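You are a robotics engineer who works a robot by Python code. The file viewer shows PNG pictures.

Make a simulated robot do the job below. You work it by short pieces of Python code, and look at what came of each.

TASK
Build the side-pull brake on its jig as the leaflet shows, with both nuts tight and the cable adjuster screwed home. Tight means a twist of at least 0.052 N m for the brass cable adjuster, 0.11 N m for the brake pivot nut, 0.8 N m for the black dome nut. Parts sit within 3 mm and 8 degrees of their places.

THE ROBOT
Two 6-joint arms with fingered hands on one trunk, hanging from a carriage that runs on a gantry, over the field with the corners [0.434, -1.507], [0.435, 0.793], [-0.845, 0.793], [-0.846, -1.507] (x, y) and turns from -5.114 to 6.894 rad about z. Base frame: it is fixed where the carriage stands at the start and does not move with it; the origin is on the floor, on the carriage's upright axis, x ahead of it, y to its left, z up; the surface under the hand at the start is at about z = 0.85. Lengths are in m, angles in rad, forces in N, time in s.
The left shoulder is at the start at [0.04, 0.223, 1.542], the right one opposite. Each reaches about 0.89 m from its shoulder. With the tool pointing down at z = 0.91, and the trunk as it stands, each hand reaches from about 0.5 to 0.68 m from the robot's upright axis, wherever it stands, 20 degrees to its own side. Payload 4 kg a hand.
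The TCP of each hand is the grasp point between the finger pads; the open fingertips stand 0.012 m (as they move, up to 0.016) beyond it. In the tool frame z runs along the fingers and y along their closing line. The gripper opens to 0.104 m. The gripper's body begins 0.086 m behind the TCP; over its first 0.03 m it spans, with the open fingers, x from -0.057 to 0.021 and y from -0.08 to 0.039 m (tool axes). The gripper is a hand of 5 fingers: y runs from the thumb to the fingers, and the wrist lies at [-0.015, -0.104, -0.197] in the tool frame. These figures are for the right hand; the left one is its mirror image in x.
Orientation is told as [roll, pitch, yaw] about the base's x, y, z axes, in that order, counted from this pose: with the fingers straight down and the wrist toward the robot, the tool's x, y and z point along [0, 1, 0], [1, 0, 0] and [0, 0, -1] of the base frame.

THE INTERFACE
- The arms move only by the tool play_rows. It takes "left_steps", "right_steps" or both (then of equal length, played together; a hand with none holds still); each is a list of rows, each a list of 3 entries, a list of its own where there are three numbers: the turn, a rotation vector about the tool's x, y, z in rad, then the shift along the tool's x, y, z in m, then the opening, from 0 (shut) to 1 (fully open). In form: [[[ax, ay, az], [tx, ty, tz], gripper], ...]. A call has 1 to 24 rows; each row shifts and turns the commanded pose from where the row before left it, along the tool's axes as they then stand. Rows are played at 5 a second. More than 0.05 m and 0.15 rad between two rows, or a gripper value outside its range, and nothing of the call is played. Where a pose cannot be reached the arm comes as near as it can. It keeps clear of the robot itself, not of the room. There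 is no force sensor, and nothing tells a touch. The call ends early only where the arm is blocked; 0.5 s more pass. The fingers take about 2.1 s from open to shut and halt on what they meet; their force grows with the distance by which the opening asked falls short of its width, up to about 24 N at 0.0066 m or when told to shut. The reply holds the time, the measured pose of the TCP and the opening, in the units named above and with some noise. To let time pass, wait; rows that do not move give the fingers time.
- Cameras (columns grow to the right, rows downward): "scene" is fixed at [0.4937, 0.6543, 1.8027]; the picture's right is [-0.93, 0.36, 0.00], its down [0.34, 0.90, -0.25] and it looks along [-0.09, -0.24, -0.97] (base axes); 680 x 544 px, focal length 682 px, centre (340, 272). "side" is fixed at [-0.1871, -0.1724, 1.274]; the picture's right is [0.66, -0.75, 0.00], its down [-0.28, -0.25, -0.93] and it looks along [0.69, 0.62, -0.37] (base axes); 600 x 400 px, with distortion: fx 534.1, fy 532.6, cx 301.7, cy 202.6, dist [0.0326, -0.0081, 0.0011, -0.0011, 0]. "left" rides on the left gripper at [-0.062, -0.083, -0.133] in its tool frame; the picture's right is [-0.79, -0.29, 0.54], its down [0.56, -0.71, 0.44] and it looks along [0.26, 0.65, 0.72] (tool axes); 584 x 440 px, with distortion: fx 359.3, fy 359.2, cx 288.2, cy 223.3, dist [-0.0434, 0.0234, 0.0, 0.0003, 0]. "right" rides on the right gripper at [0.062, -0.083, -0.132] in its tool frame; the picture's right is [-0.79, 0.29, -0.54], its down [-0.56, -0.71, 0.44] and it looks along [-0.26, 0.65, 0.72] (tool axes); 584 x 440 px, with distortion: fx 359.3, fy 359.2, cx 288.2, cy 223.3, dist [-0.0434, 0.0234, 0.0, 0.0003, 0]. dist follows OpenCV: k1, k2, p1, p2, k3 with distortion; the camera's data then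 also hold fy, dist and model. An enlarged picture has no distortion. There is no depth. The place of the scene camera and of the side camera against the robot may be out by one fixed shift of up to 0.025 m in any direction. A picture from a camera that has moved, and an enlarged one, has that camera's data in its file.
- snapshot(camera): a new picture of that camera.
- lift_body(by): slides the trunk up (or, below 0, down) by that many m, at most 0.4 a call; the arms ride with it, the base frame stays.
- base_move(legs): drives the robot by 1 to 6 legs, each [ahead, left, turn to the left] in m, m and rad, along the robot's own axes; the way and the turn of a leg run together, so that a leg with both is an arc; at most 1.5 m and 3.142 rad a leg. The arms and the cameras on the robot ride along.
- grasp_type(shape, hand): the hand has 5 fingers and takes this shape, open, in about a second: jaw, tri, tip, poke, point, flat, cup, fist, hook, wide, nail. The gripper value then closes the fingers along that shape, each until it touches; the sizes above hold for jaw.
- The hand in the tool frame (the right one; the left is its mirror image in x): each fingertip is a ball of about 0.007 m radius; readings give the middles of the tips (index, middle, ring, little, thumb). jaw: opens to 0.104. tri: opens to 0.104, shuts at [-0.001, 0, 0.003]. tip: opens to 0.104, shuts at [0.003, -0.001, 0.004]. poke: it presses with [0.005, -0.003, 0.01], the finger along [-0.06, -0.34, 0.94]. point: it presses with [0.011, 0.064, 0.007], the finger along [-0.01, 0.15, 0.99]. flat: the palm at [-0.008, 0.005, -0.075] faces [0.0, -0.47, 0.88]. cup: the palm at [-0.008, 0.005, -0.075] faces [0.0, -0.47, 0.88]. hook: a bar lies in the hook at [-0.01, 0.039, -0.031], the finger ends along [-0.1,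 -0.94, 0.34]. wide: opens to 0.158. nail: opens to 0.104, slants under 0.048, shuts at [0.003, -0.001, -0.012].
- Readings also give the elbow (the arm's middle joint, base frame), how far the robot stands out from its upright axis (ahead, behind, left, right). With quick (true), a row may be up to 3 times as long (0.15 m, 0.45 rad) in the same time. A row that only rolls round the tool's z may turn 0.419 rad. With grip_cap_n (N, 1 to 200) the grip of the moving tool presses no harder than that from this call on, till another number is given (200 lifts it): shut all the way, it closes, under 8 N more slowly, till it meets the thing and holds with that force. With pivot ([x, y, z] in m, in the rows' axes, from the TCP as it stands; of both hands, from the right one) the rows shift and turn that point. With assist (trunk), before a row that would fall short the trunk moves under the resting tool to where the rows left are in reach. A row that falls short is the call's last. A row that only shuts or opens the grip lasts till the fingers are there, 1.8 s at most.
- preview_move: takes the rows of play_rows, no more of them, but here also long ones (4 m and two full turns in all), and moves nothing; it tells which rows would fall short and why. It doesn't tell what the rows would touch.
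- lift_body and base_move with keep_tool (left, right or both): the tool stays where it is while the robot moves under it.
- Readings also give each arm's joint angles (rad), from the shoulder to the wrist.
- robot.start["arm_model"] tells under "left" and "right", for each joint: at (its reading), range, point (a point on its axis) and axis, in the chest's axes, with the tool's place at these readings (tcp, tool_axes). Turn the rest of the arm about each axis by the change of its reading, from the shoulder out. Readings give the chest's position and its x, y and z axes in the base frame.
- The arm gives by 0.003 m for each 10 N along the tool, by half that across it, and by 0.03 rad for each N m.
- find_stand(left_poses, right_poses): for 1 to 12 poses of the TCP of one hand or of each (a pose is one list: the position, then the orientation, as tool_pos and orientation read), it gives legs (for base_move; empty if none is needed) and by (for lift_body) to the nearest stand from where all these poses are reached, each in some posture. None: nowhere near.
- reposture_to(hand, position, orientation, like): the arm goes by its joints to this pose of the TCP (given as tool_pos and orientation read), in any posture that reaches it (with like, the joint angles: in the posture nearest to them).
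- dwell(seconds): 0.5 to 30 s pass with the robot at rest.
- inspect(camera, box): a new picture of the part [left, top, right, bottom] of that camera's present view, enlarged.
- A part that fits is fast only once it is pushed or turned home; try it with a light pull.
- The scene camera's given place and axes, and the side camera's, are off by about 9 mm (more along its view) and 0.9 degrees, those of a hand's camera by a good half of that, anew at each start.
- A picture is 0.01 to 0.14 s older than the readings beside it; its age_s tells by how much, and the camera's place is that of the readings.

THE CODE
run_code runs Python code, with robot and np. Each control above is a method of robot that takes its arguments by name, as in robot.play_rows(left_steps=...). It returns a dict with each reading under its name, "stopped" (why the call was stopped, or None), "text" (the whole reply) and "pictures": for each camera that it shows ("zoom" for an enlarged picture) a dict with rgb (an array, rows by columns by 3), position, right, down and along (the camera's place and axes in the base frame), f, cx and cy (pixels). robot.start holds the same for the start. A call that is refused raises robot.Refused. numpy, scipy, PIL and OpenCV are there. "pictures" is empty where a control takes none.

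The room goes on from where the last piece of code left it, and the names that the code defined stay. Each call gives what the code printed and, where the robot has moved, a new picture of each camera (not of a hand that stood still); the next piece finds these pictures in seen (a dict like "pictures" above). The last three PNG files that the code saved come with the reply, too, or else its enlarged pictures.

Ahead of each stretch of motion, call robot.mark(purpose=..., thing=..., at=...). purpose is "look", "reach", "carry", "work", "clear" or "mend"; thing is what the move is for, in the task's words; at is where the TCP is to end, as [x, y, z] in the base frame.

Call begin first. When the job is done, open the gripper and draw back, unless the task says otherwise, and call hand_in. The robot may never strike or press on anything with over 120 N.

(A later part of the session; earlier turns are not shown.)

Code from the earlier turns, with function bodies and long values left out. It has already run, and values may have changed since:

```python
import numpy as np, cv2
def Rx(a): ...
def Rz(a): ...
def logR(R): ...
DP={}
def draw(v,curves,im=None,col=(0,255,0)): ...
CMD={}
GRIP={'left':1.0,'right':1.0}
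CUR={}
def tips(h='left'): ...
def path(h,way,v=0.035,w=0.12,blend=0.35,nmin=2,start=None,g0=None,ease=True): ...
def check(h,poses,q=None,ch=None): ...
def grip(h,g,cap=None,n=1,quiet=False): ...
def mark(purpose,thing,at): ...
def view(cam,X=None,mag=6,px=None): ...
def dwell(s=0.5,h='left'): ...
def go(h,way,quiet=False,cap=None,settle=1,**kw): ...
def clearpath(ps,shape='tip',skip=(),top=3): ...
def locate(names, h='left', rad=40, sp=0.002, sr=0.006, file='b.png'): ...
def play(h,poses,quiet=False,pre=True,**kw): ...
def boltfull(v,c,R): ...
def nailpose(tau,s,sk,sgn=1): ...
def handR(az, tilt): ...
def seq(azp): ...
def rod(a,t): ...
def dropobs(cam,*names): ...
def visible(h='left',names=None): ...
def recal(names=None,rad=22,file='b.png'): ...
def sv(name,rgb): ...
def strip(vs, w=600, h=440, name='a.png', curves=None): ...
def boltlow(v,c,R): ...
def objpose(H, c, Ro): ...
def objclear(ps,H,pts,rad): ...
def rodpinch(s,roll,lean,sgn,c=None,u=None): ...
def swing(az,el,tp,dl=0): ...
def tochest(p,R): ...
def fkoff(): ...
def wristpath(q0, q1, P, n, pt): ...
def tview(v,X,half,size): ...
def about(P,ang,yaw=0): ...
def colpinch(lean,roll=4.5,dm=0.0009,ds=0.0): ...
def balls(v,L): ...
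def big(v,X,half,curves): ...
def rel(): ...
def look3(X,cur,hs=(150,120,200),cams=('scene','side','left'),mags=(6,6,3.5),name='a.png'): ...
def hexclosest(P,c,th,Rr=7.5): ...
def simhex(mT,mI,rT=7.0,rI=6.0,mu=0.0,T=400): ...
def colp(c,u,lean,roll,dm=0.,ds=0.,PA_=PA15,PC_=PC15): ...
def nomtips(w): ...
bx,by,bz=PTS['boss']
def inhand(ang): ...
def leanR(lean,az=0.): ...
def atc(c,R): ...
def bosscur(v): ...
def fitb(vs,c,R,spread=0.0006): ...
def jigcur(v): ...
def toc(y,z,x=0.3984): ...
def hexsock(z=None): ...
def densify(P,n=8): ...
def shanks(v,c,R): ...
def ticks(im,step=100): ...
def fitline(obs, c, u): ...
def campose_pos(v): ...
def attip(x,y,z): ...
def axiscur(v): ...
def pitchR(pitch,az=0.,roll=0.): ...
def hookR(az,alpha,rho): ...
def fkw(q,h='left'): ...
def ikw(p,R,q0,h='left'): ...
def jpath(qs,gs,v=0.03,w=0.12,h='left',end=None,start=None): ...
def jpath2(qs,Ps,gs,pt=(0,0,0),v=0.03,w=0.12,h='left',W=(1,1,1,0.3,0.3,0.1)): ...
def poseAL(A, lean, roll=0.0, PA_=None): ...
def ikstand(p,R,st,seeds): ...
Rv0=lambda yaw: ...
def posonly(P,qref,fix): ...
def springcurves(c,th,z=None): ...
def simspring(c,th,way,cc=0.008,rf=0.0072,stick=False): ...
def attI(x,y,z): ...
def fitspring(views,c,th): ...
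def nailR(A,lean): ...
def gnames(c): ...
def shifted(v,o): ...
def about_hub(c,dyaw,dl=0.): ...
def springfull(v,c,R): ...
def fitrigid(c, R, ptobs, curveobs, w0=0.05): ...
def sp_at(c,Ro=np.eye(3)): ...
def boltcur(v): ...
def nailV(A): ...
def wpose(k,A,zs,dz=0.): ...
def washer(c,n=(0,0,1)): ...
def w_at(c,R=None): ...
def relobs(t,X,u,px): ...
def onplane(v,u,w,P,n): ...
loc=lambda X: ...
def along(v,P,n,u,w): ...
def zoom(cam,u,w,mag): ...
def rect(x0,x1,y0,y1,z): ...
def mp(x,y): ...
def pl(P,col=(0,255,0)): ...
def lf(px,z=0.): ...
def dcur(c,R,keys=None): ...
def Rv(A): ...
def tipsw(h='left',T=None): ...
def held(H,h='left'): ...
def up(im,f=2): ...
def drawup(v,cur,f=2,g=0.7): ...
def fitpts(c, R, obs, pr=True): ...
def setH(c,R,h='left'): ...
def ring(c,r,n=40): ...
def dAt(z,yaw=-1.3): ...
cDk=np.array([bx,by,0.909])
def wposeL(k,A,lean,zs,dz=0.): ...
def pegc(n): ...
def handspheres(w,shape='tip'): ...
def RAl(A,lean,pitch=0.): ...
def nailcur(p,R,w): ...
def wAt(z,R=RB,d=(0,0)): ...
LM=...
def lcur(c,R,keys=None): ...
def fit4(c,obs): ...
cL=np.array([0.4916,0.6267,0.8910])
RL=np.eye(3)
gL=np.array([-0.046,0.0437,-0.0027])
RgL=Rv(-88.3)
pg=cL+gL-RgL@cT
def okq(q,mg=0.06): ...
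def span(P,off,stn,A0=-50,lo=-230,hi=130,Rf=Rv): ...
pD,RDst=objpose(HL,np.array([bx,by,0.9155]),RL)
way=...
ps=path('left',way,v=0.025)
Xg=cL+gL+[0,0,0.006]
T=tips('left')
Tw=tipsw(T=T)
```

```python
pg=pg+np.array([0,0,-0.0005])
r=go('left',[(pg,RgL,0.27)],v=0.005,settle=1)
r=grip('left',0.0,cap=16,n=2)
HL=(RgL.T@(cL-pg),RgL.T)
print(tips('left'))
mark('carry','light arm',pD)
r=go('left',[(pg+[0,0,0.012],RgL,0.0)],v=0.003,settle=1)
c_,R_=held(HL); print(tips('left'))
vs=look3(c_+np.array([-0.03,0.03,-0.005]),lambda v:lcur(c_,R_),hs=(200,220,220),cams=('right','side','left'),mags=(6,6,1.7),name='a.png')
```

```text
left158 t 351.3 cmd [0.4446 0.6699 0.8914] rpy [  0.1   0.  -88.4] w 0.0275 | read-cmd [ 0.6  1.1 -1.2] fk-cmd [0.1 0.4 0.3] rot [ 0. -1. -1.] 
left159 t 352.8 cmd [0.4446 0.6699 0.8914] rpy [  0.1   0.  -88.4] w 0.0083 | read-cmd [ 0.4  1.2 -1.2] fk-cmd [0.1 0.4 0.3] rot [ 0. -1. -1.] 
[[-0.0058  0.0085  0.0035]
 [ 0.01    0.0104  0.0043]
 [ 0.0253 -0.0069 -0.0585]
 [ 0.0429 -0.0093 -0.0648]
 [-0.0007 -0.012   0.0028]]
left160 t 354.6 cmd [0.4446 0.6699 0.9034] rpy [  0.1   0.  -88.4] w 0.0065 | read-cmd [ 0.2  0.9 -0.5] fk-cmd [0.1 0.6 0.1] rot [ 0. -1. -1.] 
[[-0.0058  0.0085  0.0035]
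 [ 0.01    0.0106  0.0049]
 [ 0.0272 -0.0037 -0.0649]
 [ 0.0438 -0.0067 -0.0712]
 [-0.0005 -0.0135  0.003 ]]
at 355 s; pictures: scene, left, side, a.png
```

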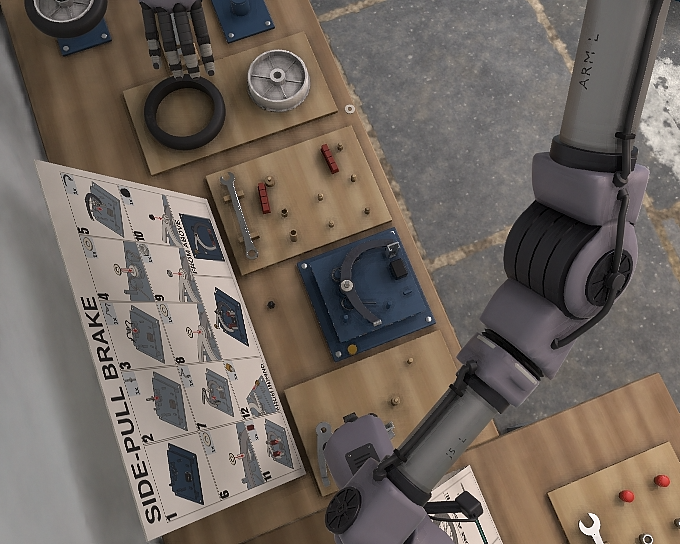

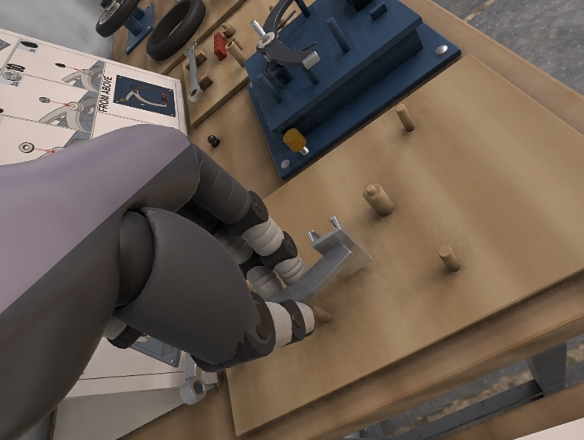

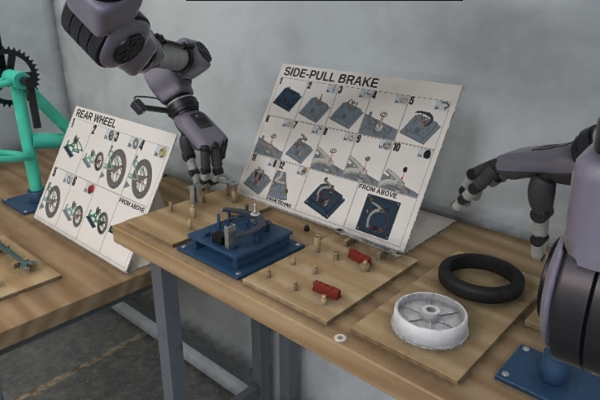

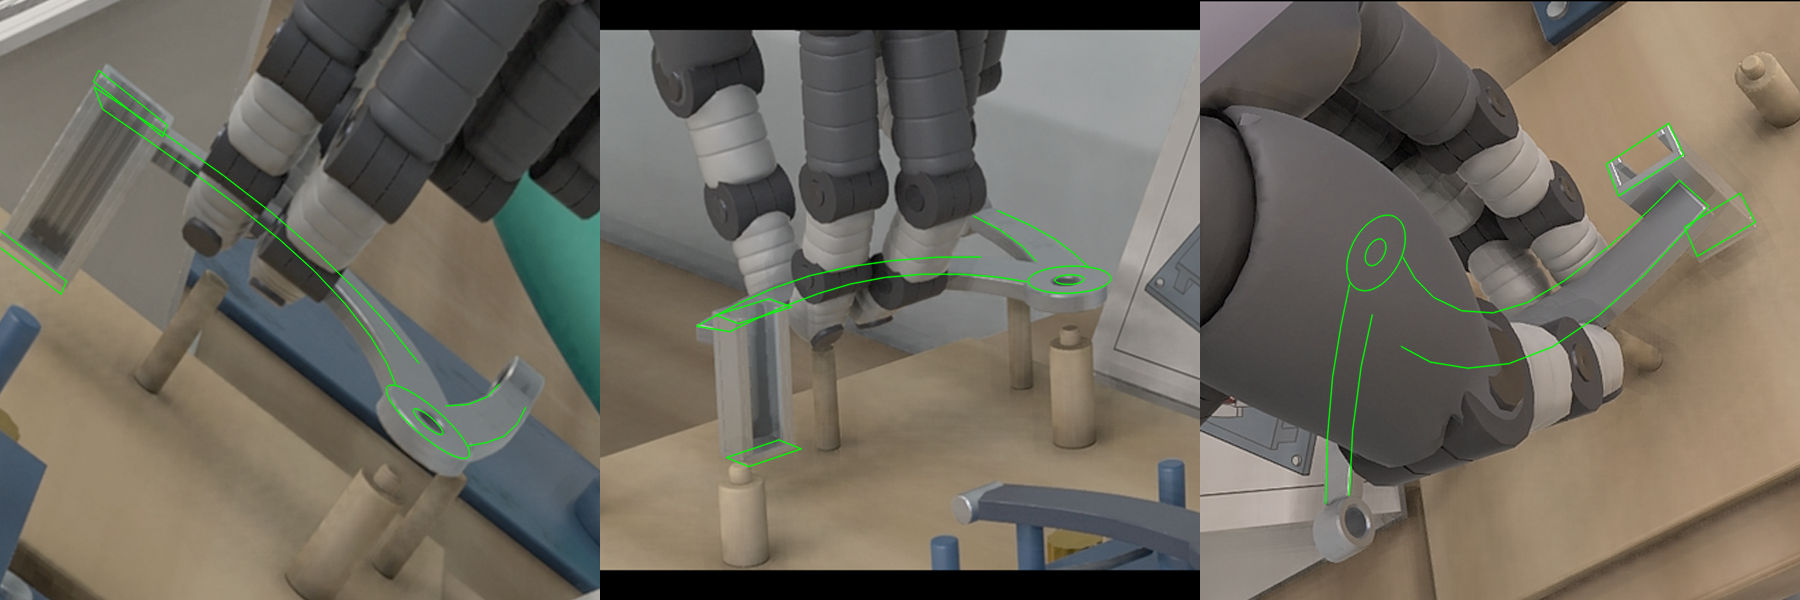

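```python
def lAt(z,yaw=1.3): return objpose(HL,np.array([bx,by,z]),Rz(np.radians(yaw)))
pH,RH=lAt(0.937); p0,R0_=CMD['left']
way=[(p0+[-0.008,-0.012,0.035],RgL,0.0),(0.45*p0+0.55*pH+[0,0,0.033],RH,0.0),(pH+[0.003,0.005,0.014],RH,0.0),(pH,RH,0.0)]
ps=path('left',way,v=0.022)
Lpts=np.vstack([densify(P) for P in LM.values()]+[densify(P)-[0,0,0.005] for k,P in LM.items() if k[0]!='h'])
print(len(ps),objclear(ps[1:],HL,Lpts,0.0))
r=go('left',way,v=0.022,settle=2)
c_,R_=held(HL); print(tips('left'))
Xl=c_+np.array([0,0,-0.006])
vs=look3(Xl,lambda v:lcur(c_,R_)+boltcur(v),hs=(130,110,130),cams=('right','side','scene'),mags=(6,6,6),name='a.png')
vD=view('side',c_+R_@np.array([-0.035,0.02,-0.015]),6); vD2,a=drawup(vD,lcur(c_,R_)); sv('b.png',a)
```

```text
13 [(0.0087, 'bolt', 11), (0.0091, 'block', 11), (0.0125, 'post2', 8), (0.0168, 'pegD', 0)]
left161 t 357.7 cmd [0.3468 0.5045 0.9374] rpy [ -0.1  -0.1 -86.9] w 0.0064 | read-cmd [ 0.4  0.6 -1.7] fk-cmd [-0.4  0.2  0.1] rot [-2.  1.  1.] 
[[-0.0058  0.0085  0.0035]
 [ 0.01    0.0106  0.0049]
 [ 0.0272 -0.0037 -0.0649]
 [ 0.0438 -0.0067 -0.0712]
 [ 0.0004 -0.012   0.0028]]
at 358 s; pictures: scene, left, side, a.png, b.png
```

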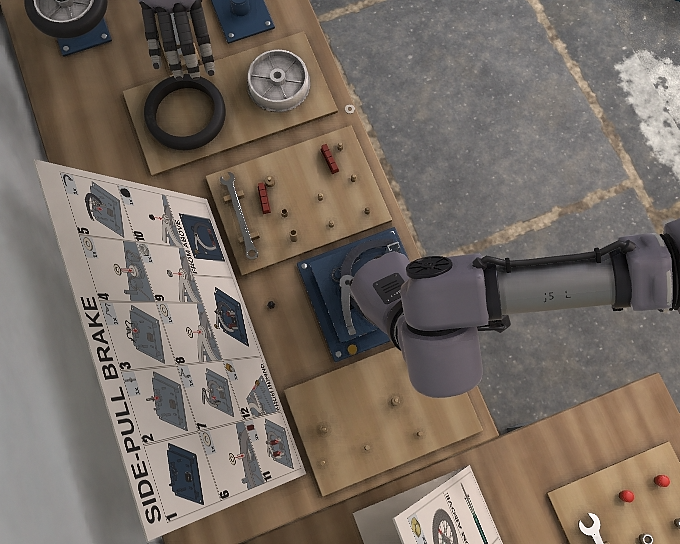

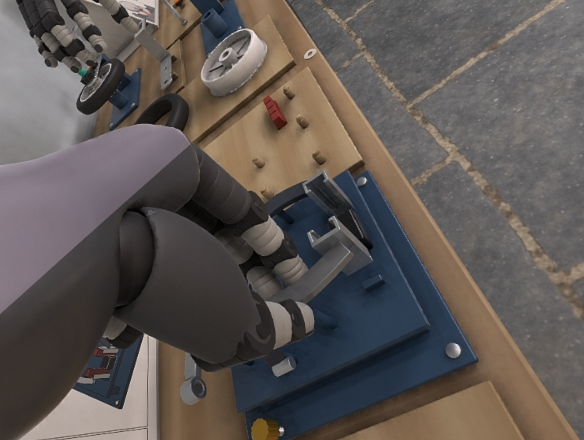

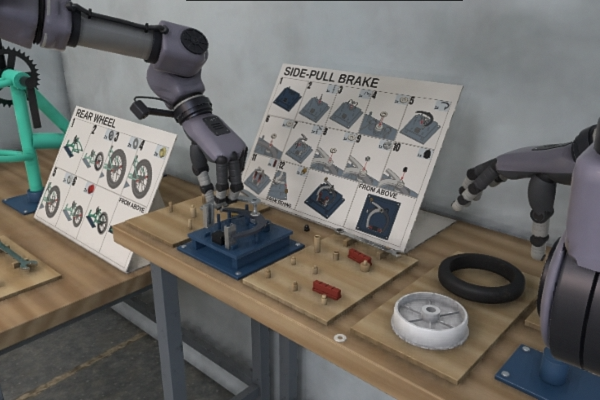

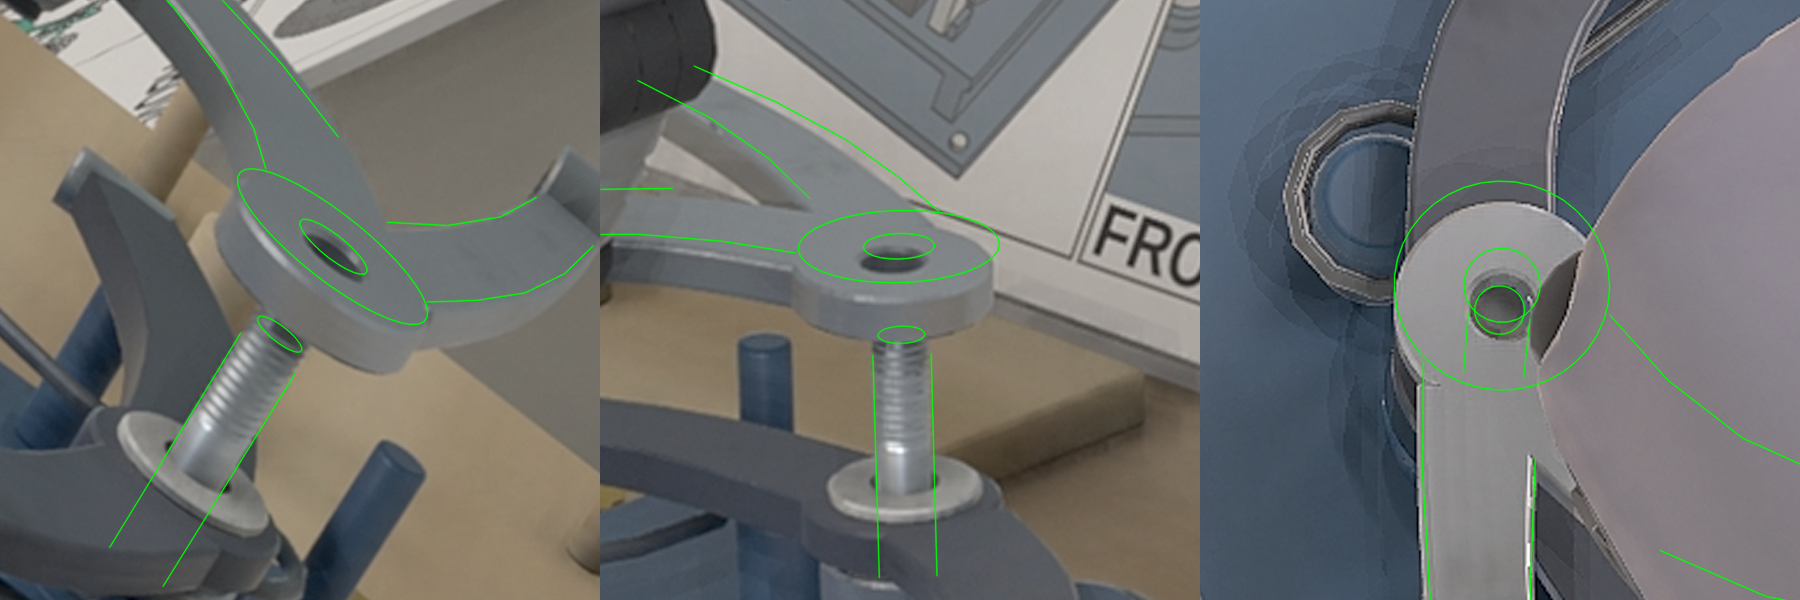

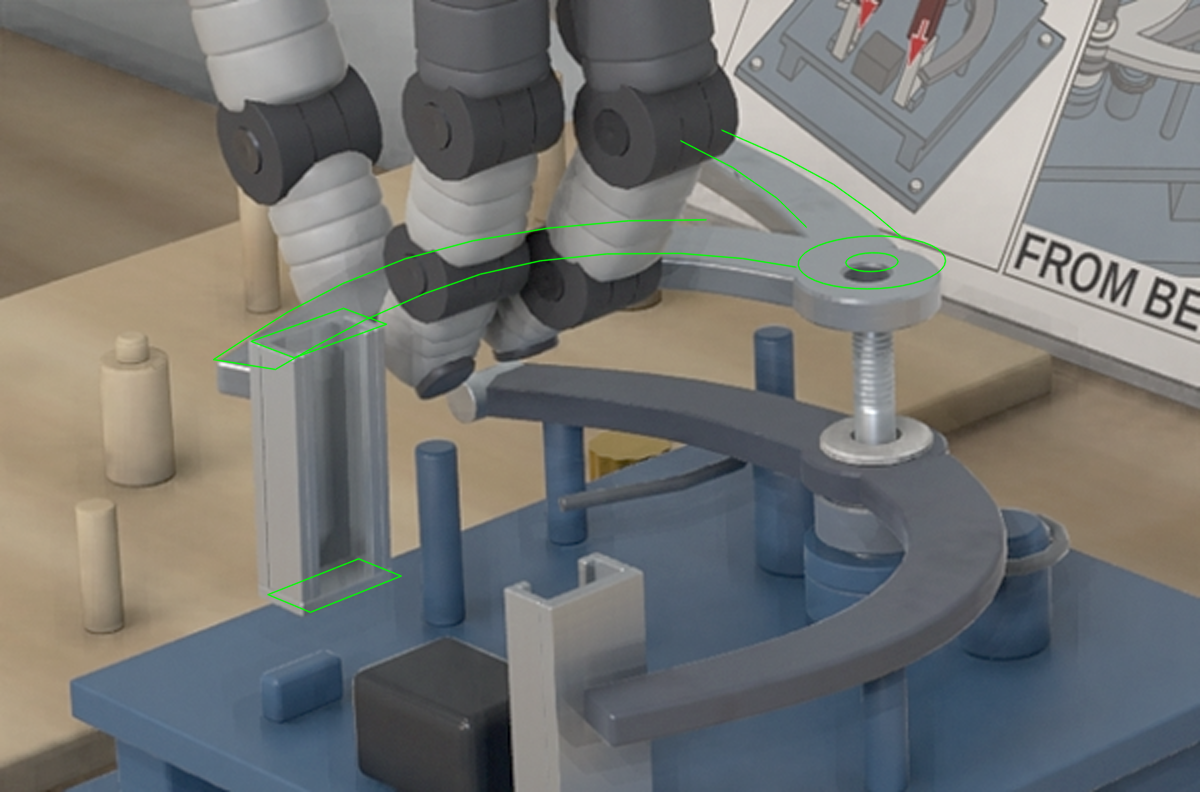

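```python
tR,tD,tS=[tview(v,Xl,h_,600) for v,h_ in zip(vs,(130,110,130))]
obs=[(tS,302,304,(0,0,0),2),(tR,331,248,(0,0,0),1),(tD,293,259,(0,0,0),2),(vD2,250,343,(-0.0856,0.0308,0.0056),1),(vD2,289,357,(-0.0856,0.022,0.0056),1),(vD2,377,324,(-0.0696,0.022,0.0056),1),(vD2,390,572,(-0.0696,0.022,-0.0314),1),(vD2,303,612,(-0.0856,0.022,-0.0314),1),(vD2,219,364,(-0.0838,0.0400,0),1),(vD2,728,140,tuple(LM['levO'][-1]),0.5),(tS,332,457,tuple(LM['levI'][-1]),1)]
c2,R2=fitpts(c_,R_,obs)
print((c2-[bx,by,0.9277])*1000,'normal',R2[:,2],'yaw',np.degrees(np.arctan2(R2[1,0],R2[0,0])))
```

```text
res mm [[0.1, -0.9], [-0.3, 1.1], [0.1, -0.6], [-0.6, -0.2], [-0.1, 0.1], [0.6, 0.2], [0.5, 0.7], [-0.1, 0.0], [-0.6, -0.7], [-0.5, -0.3], [0.2, 1.4]]
[0.2489 1.0521 7.7938] normal [ 0.008  -0.0037  1.    ] yaw 0.760307074393557
at 358 s; pictures: none, as the robot has not moved
```

```python
HL=setH(np.array([bx+0.0005,by+0.00125,0.9351]),Rz(np.radians(0.8)))
r=go('left',[lAt(0.9345)+(0.,),lAt(0.9335)+(0.,),lAt(0.9245)+(0.,)],v=0.0018,settle=1)
c_,R_=held(HL)
Xl=c_+np.array([0,0,-0.003])
vs=look3(Xl,lambda v:lcur(c_,R_)+boltcur(v),hs=(130,110,130),cams=('right','side','scene'),mags=(6,6,6),name='a.png')
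vD=view('side',c_+R_@np.array([-0.035,0.02,-0.015]),6); vD2,a=drawup(vD,lcur(c_,R_)); sv('b.png',a)
```

```text
left162 t 359.8 cmd [0.3459 0.5028 0.9268] rpy [ -0.1  -0.1 -86.4] w 0.0067 | read-cmd [ 0.9  0.8 -1.6] fk-cmd [-0.4  0.1 -0.2] rot [-2.  1.  2.]
at 360 s; pictures: scene, left, side, a.png, b.png
```

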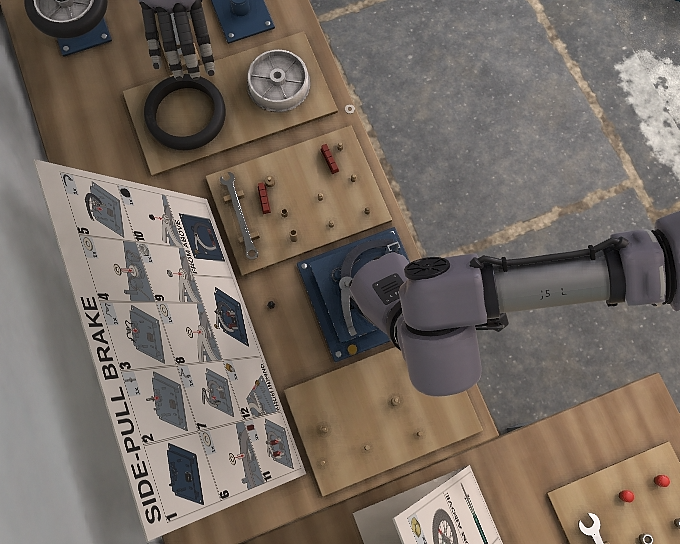

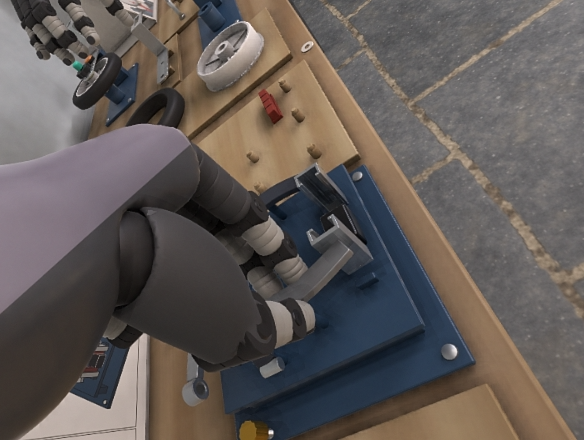

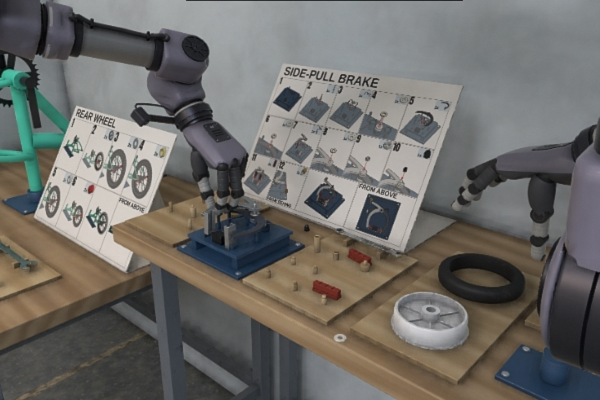

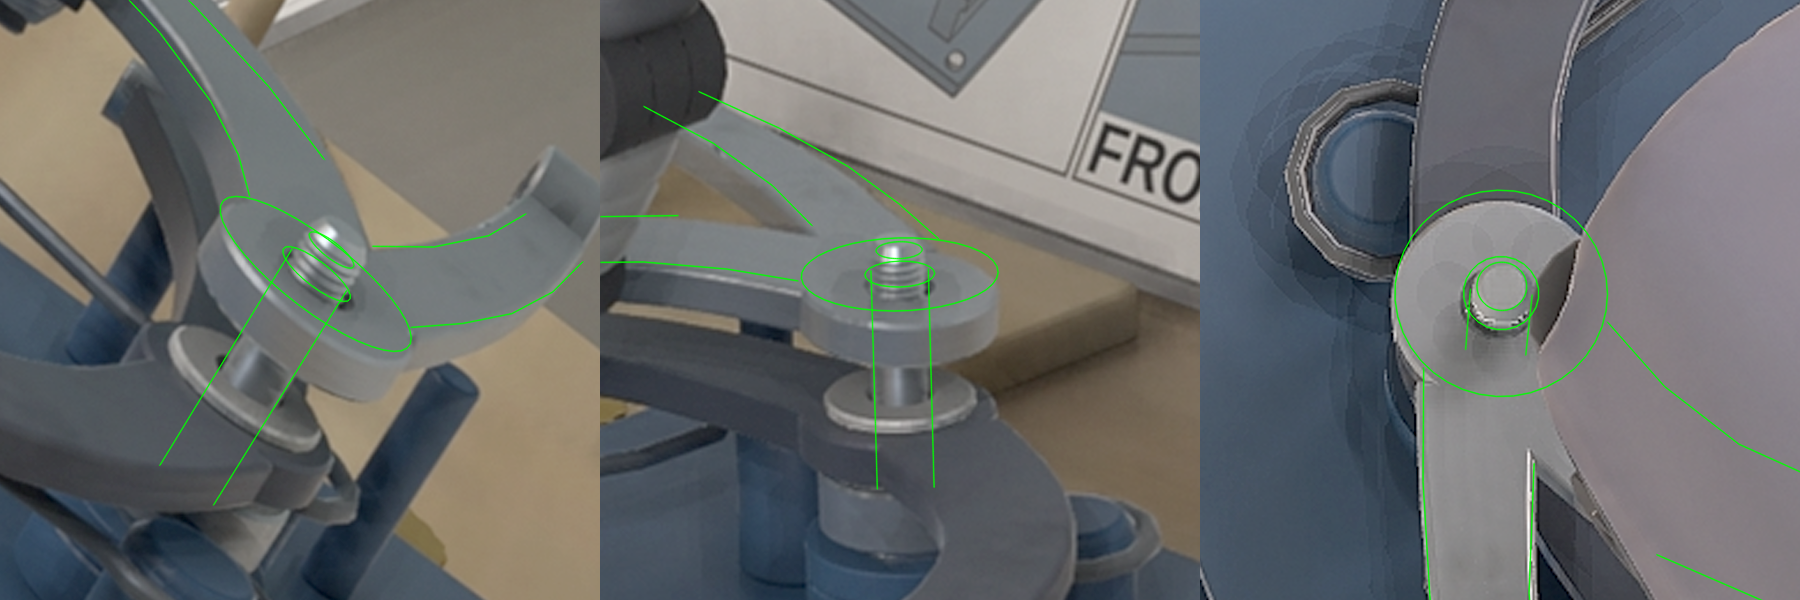

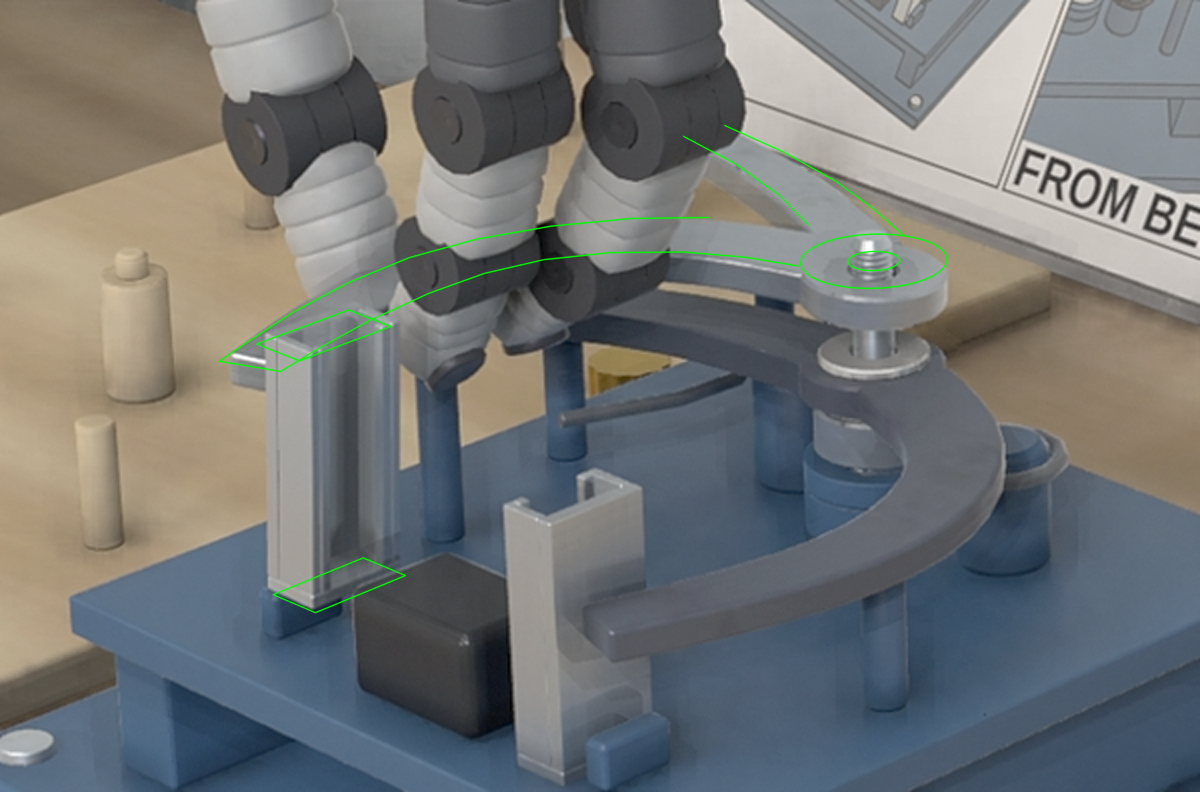

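```python
r=go('left',[lAt(0.9185)+(0.,),lAt(0.9165,0.4)+(0.,),lAt(0.9154,0.2)+(0.,)],v=0.002,settle=2)
c_,R_=held(HL)
Xl=c_+np.array([0,0,-0.003])
vs=look3(Xl+[-0.078,0.026,-0.015],lambda v:lcur(c_,R_),hs=(130,130,130),cams=('right','side','left'),mags=(6,6,4),name='a.png')
vD=view('side',c_+R_@np.array([-0.035,0.02,-0.015]),6); vD2,a=drawup(vD,lcur(c_,R_)); sv('b.png',a)
```

```text
left163 t 361.8 cmd [0.3467 0.5037 0.9177] rpy [  0.1   0.1 -87.3] w 0.0038 | read-cmd [ 0.2 -0.4  1.8] fk-cmd [-0.5 -0.3  2.9] rot [ 1. -2.  5.]
at 362 s; pictures: scene, left, side, a.png, b.png
```

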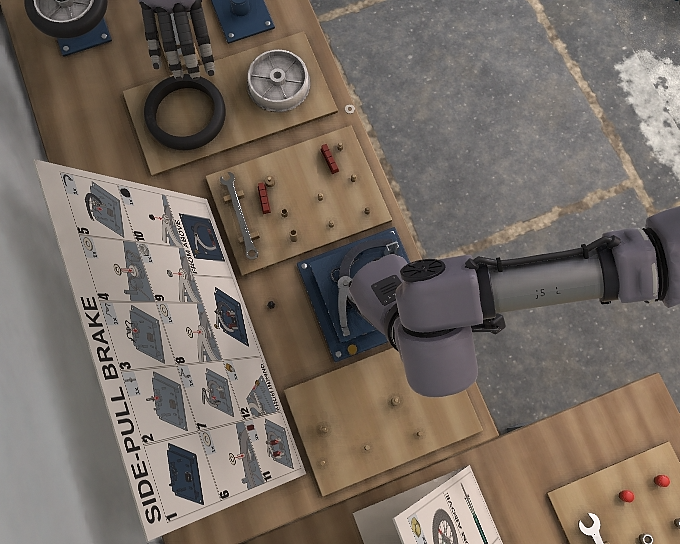

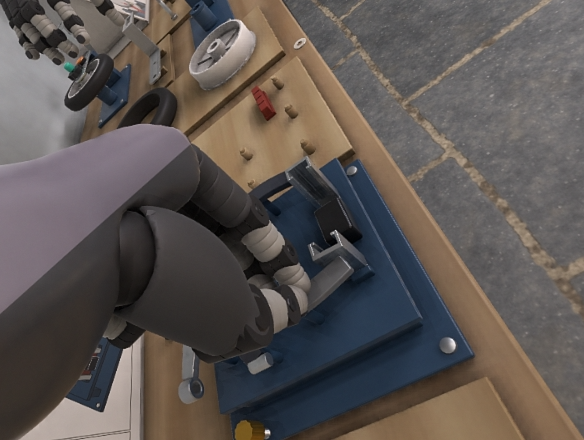

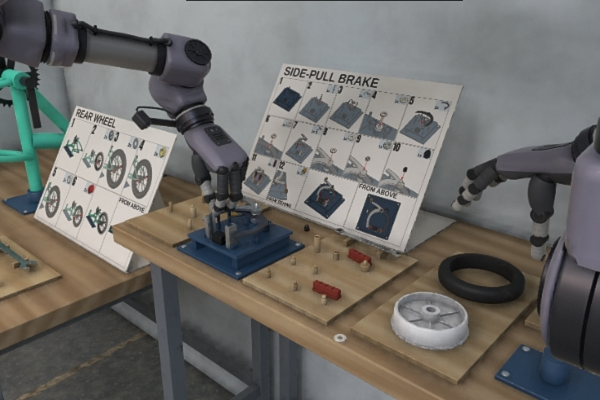

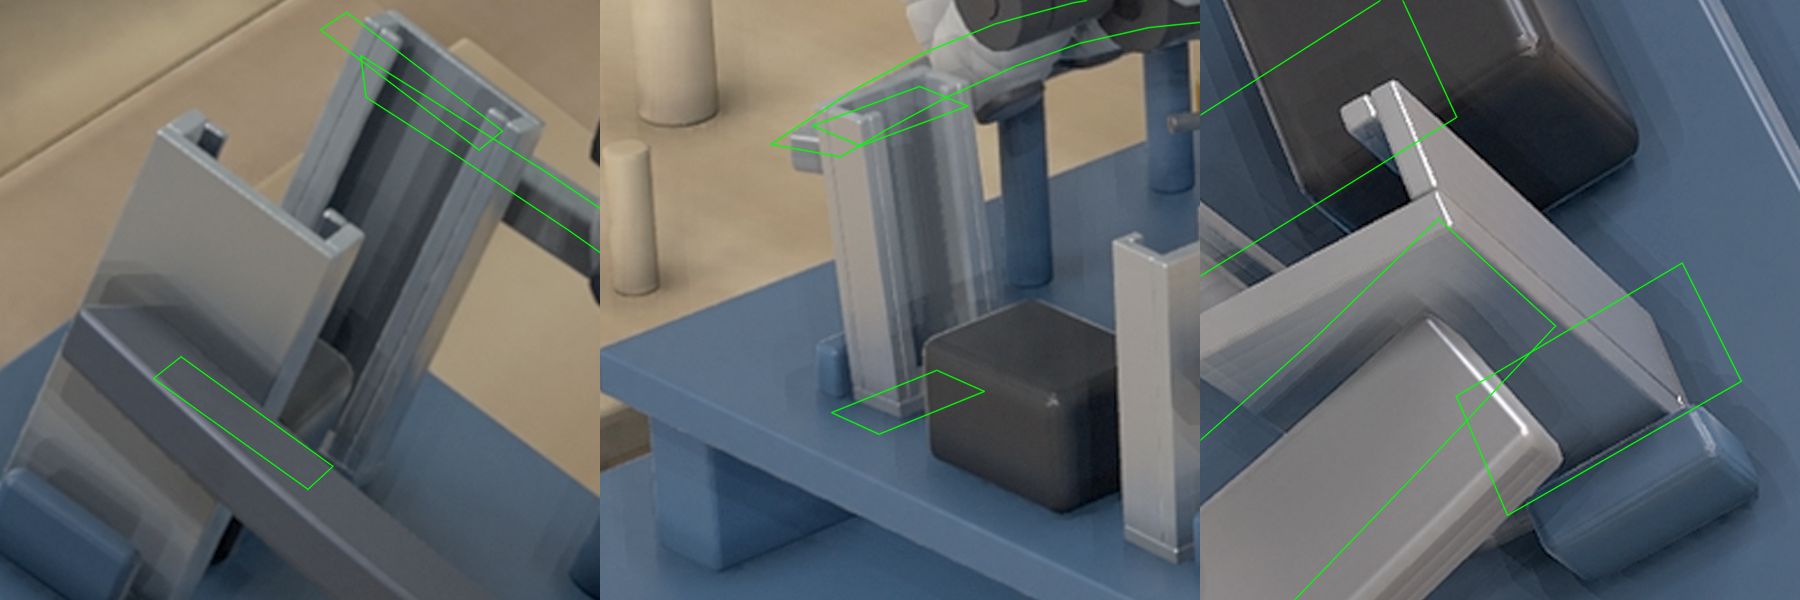

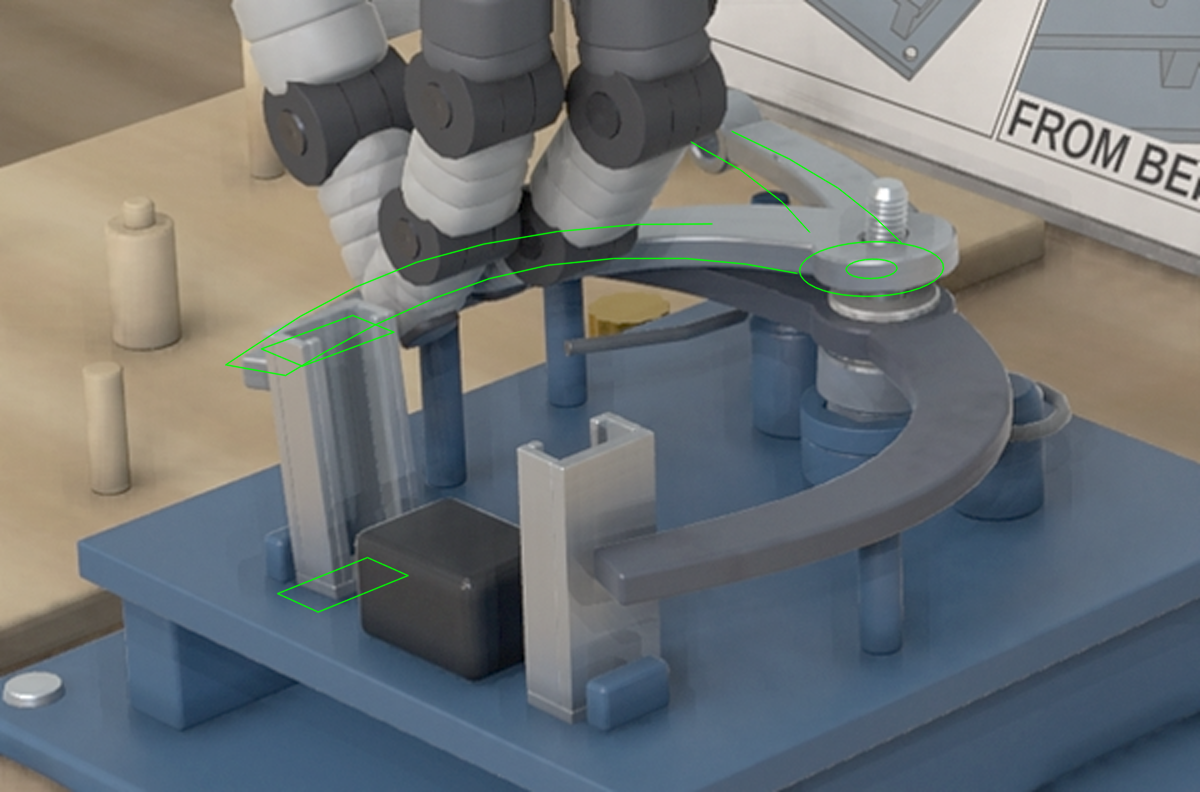

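```python
print(tips('left'))
Xf=np.array([bx-0.046,by+0.043,0.917])
vs=look3(Xf,lambda v:[],hs=(130,110,170),cams=('right','side','left'),mags=(6,6,4),name='a.png')
vs=look3(np.array([bx,by,0.908]),lambda v:boltcur(v),hs=(160,130,130),cams=('right','side','scene'),mags=(6,6,6),name='b.png')
```

```text
[[-0.006   0.0025  0.0017]
 [ 0.0098  0.003  -0.0002]
 [ 0.0272 -0.0037 -0.0649]
 [ 0.0438 -0.0067 -0.0712]
 [-0.0011 -0.004   0.0018]]
at 362 s; pictures: a.png, b.png
```

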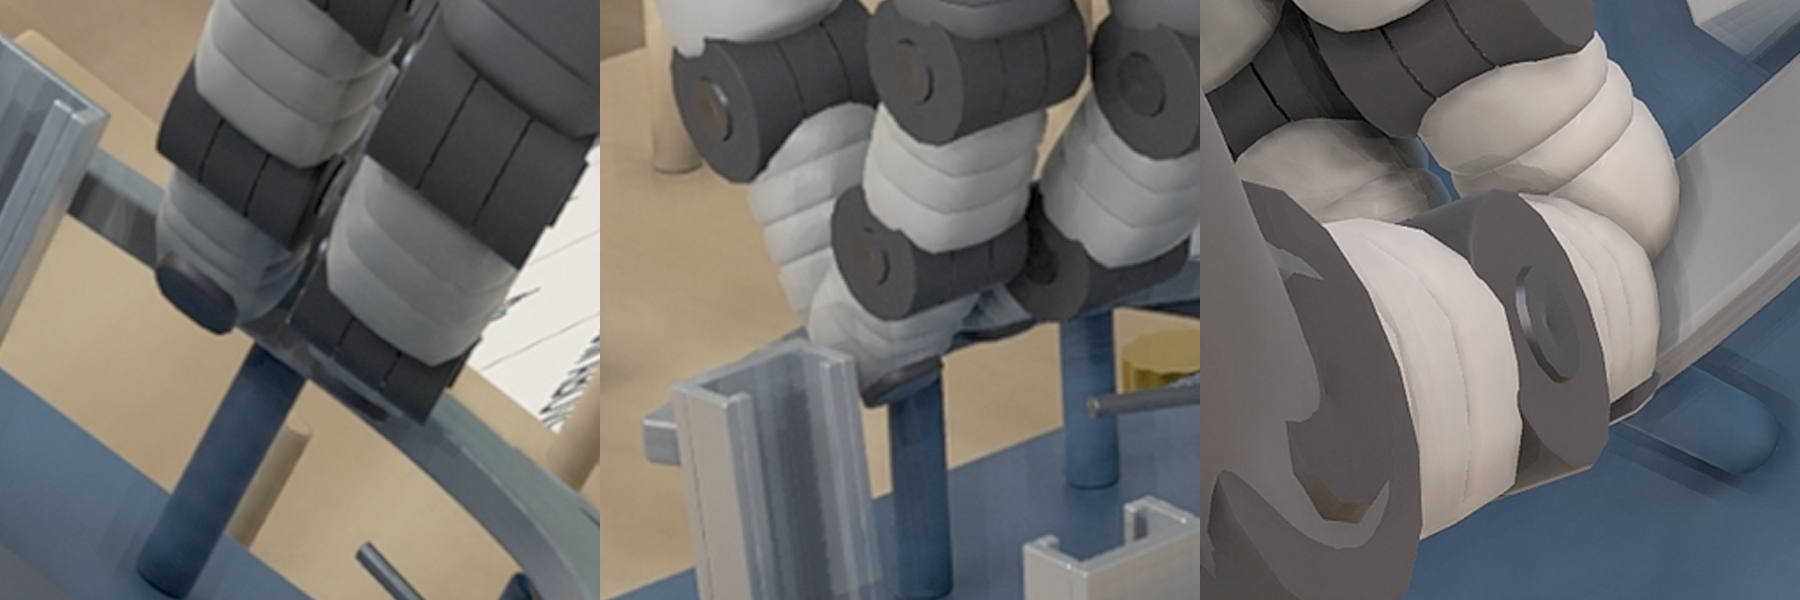

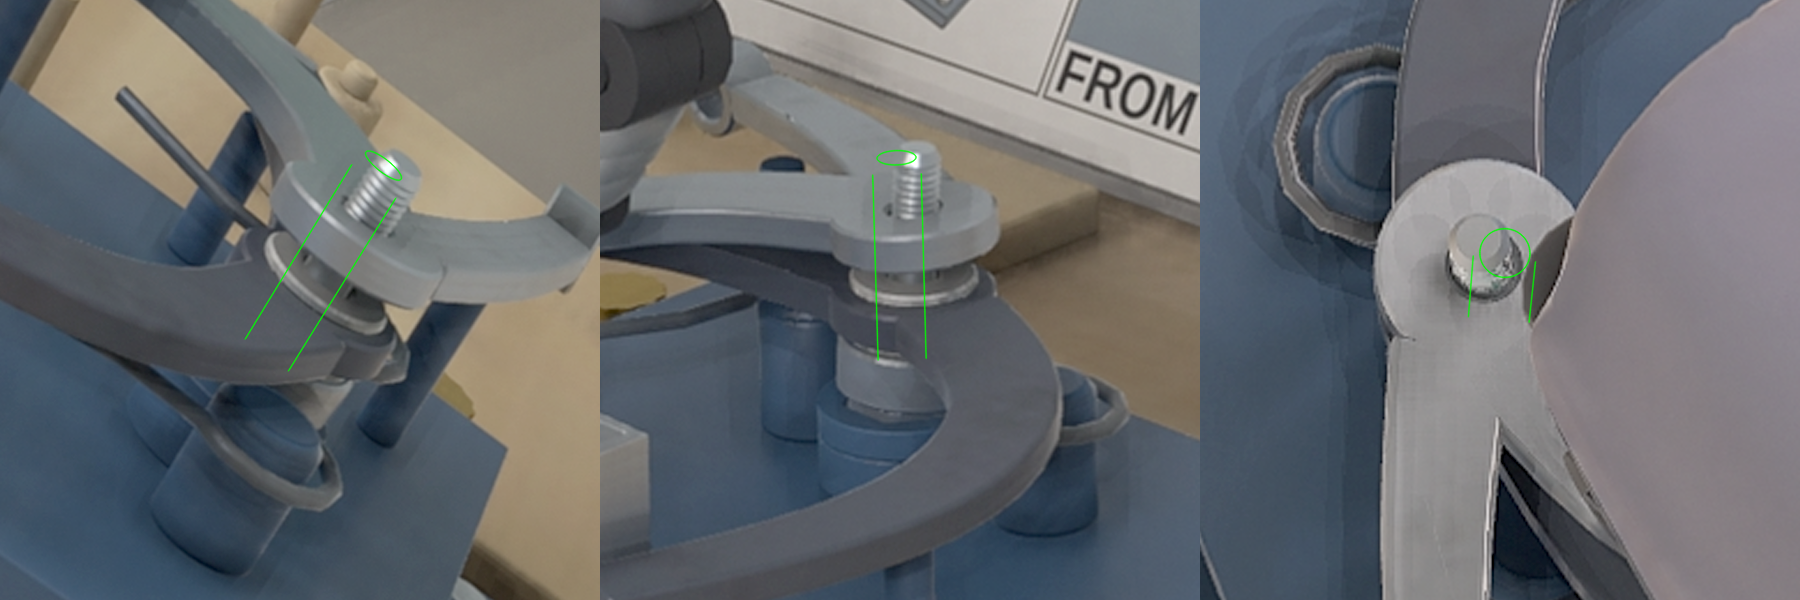

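```python
p0,R0_=CMD['left']
mark('mend','light arm',p0+[0,0,0.02])
r=go('left',[(p0+[0,0,0.008],R0_,0.0),(p0+[0,0,0.02],R0_,0.0)],v=0.004,settle=2)
cLf=np.array([bx,by,0.9155])
vs=look3(np.array([bx,by,0.908]),lambda v:boltcur(v)+lcur(cLf,np.eye(3),['boss']),hs=(160,130,130),cams=('right','side','scene'),mags=(6,6,6),name='a.png')
vD=view('side',cLf+np.array([-0.035,0.01,-0.012]),6); vD2,a=drawup(vD,lcur(cLf,np.eye(3))+dcur(cDk,np.eye(3))); sv('b.png',a)
```

```text
left164 t 363.8 cmd [0.3467 0.5037 0.9377] rpy [  0.1   0.3 -87.5] w 0.004 | read-cmd [-0.2  1.2 -2. ] fk-cmd [-1.2  0.9 -0.5] rot [ 5. -1.  1.]
at 364 s; pictures: scene, left, side, a.png, b.png
```

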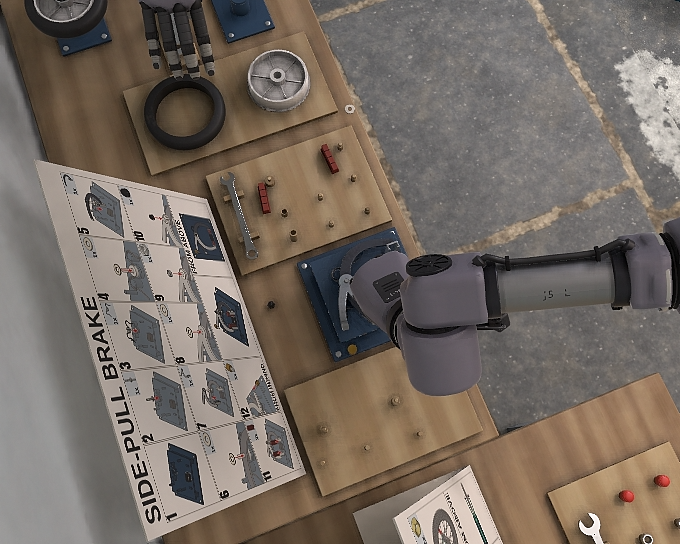

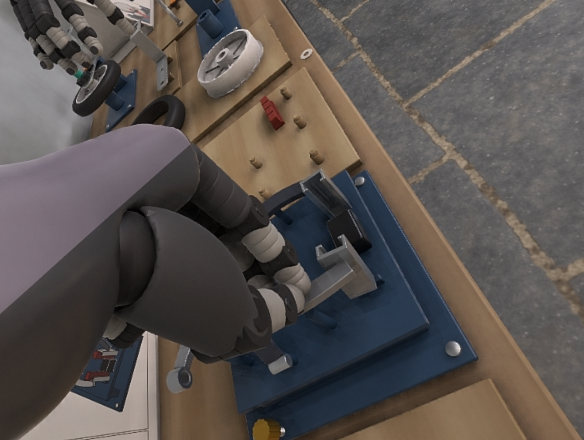

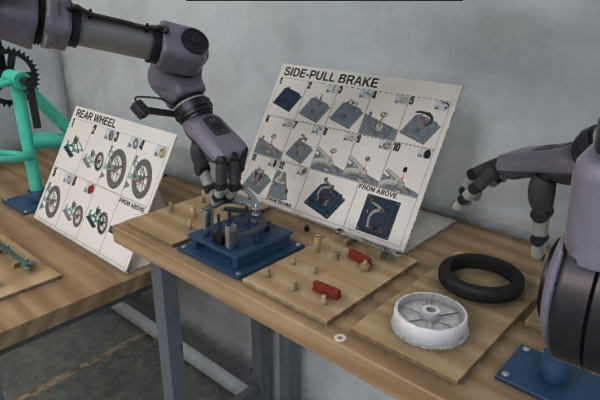

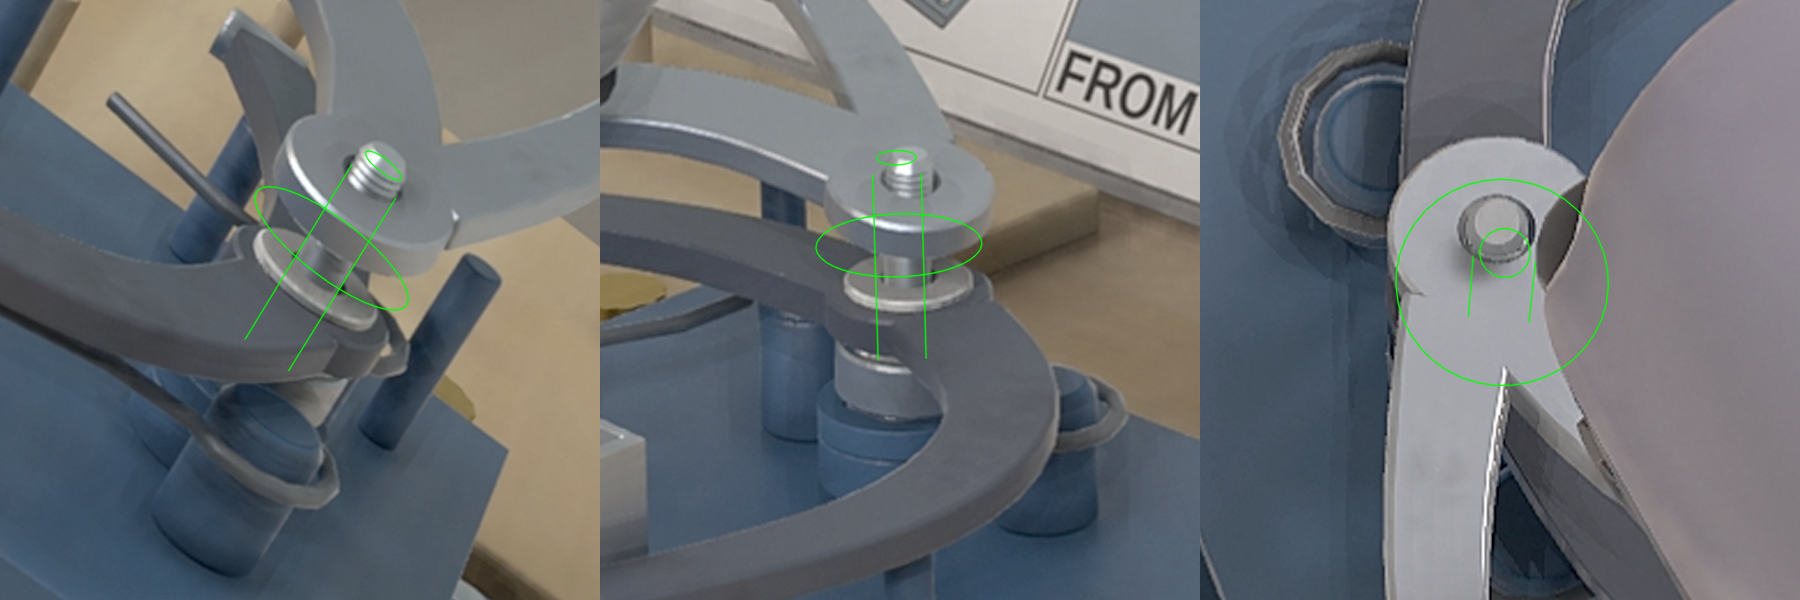

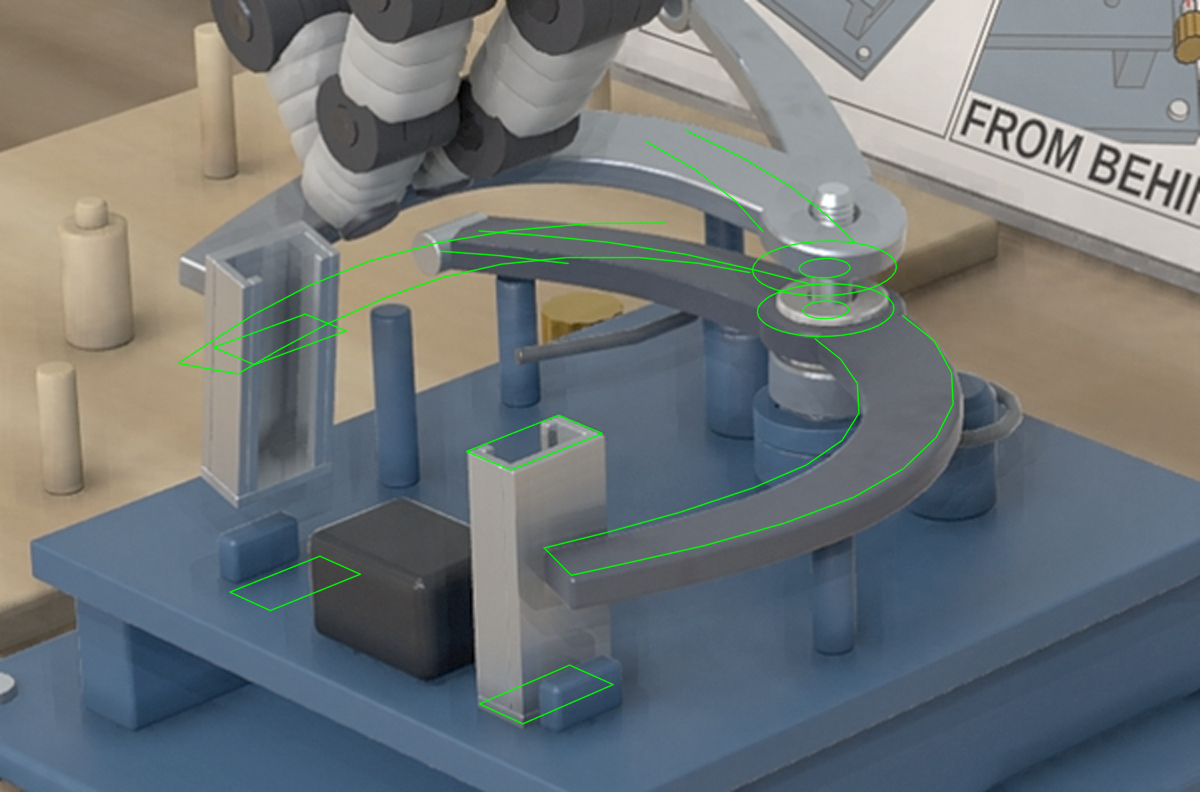

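```python
Xl=np.array([bx,by,0.908]); tR,tD,tS=[tview(v,Xl,h_,600) for v,h_ in zip(vs,(160,130,130))]
obs=[(tS,296,229,(0,0,0),2),(tD,309,183,(0,0,0),2),(tR,367,178,(0,0,0),1),(vD2,205,256,(-0.0856,0.0308,0.0056),1),(vD2,243,285,(-0.0856,0.022,0.0056),1),(vD2,340,255,(-0.0696,0.022,0.0056),1),(vD2,302,223,(-0.0696,0.0308,0.0056),1),(vD2,331,469,(-0.0696,0.022,-0.0314),1),(vD2,237,505,(-0.0856,0.022,-0.0314),1),(vD2,180,258,(-0.0838,0.0400,0),1),(tS,305,368,tuple(LM['levI'][-1]),1),(vD2,675,14,(0.0173,0.0618,-0.0026),1)]
c2,R2=fitpts(np.array([bx,by,0.9225]),Rx(0.25),obs)
print((c2-[bx,by,0.9155])*1000,'normal',R2[:,2],'rotvec',np.degrees(logR(R2)))
H2=setH(c2,R2); print('bar centre in tool',(H2[0]+H2[1]@gL)*1000, tips('left'))
sv('b.png',draw(vD2,lcur(c2,R2),vD2['rgb'].copy()))
```

```text
res mm [[0.3, -0.9], [0.5, -0.2], [-0.4, 1.0], [-0.1, -0.1], [-0.4, -0.0], [-0.2, -0.6], [0.1, -0.1], [0.4, 0.5], [-0.0, 0.5], [-0.2, -0.3], [0.4, 1.8], [-0.2, -0.5]]
[-0.6509 -3.313   9.4858] normal [-0.0603 -0.1859  0.9807] rotvec [10.8834 -2.9338 -5.7425]
bar centre in tool [ 6.0907 -3.0798  8.9171] [[-0.006   0.0025  0.0017]
 [ 0.0093  0.0023  0.0004]
 [ 0.0272 -0.0037 -0.0649]
 [ 0.0438 -0.0067 -0.0712]
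 [-0.0003 -0.0028 -0.0001]]
at 364 s; pictures: b.png
```

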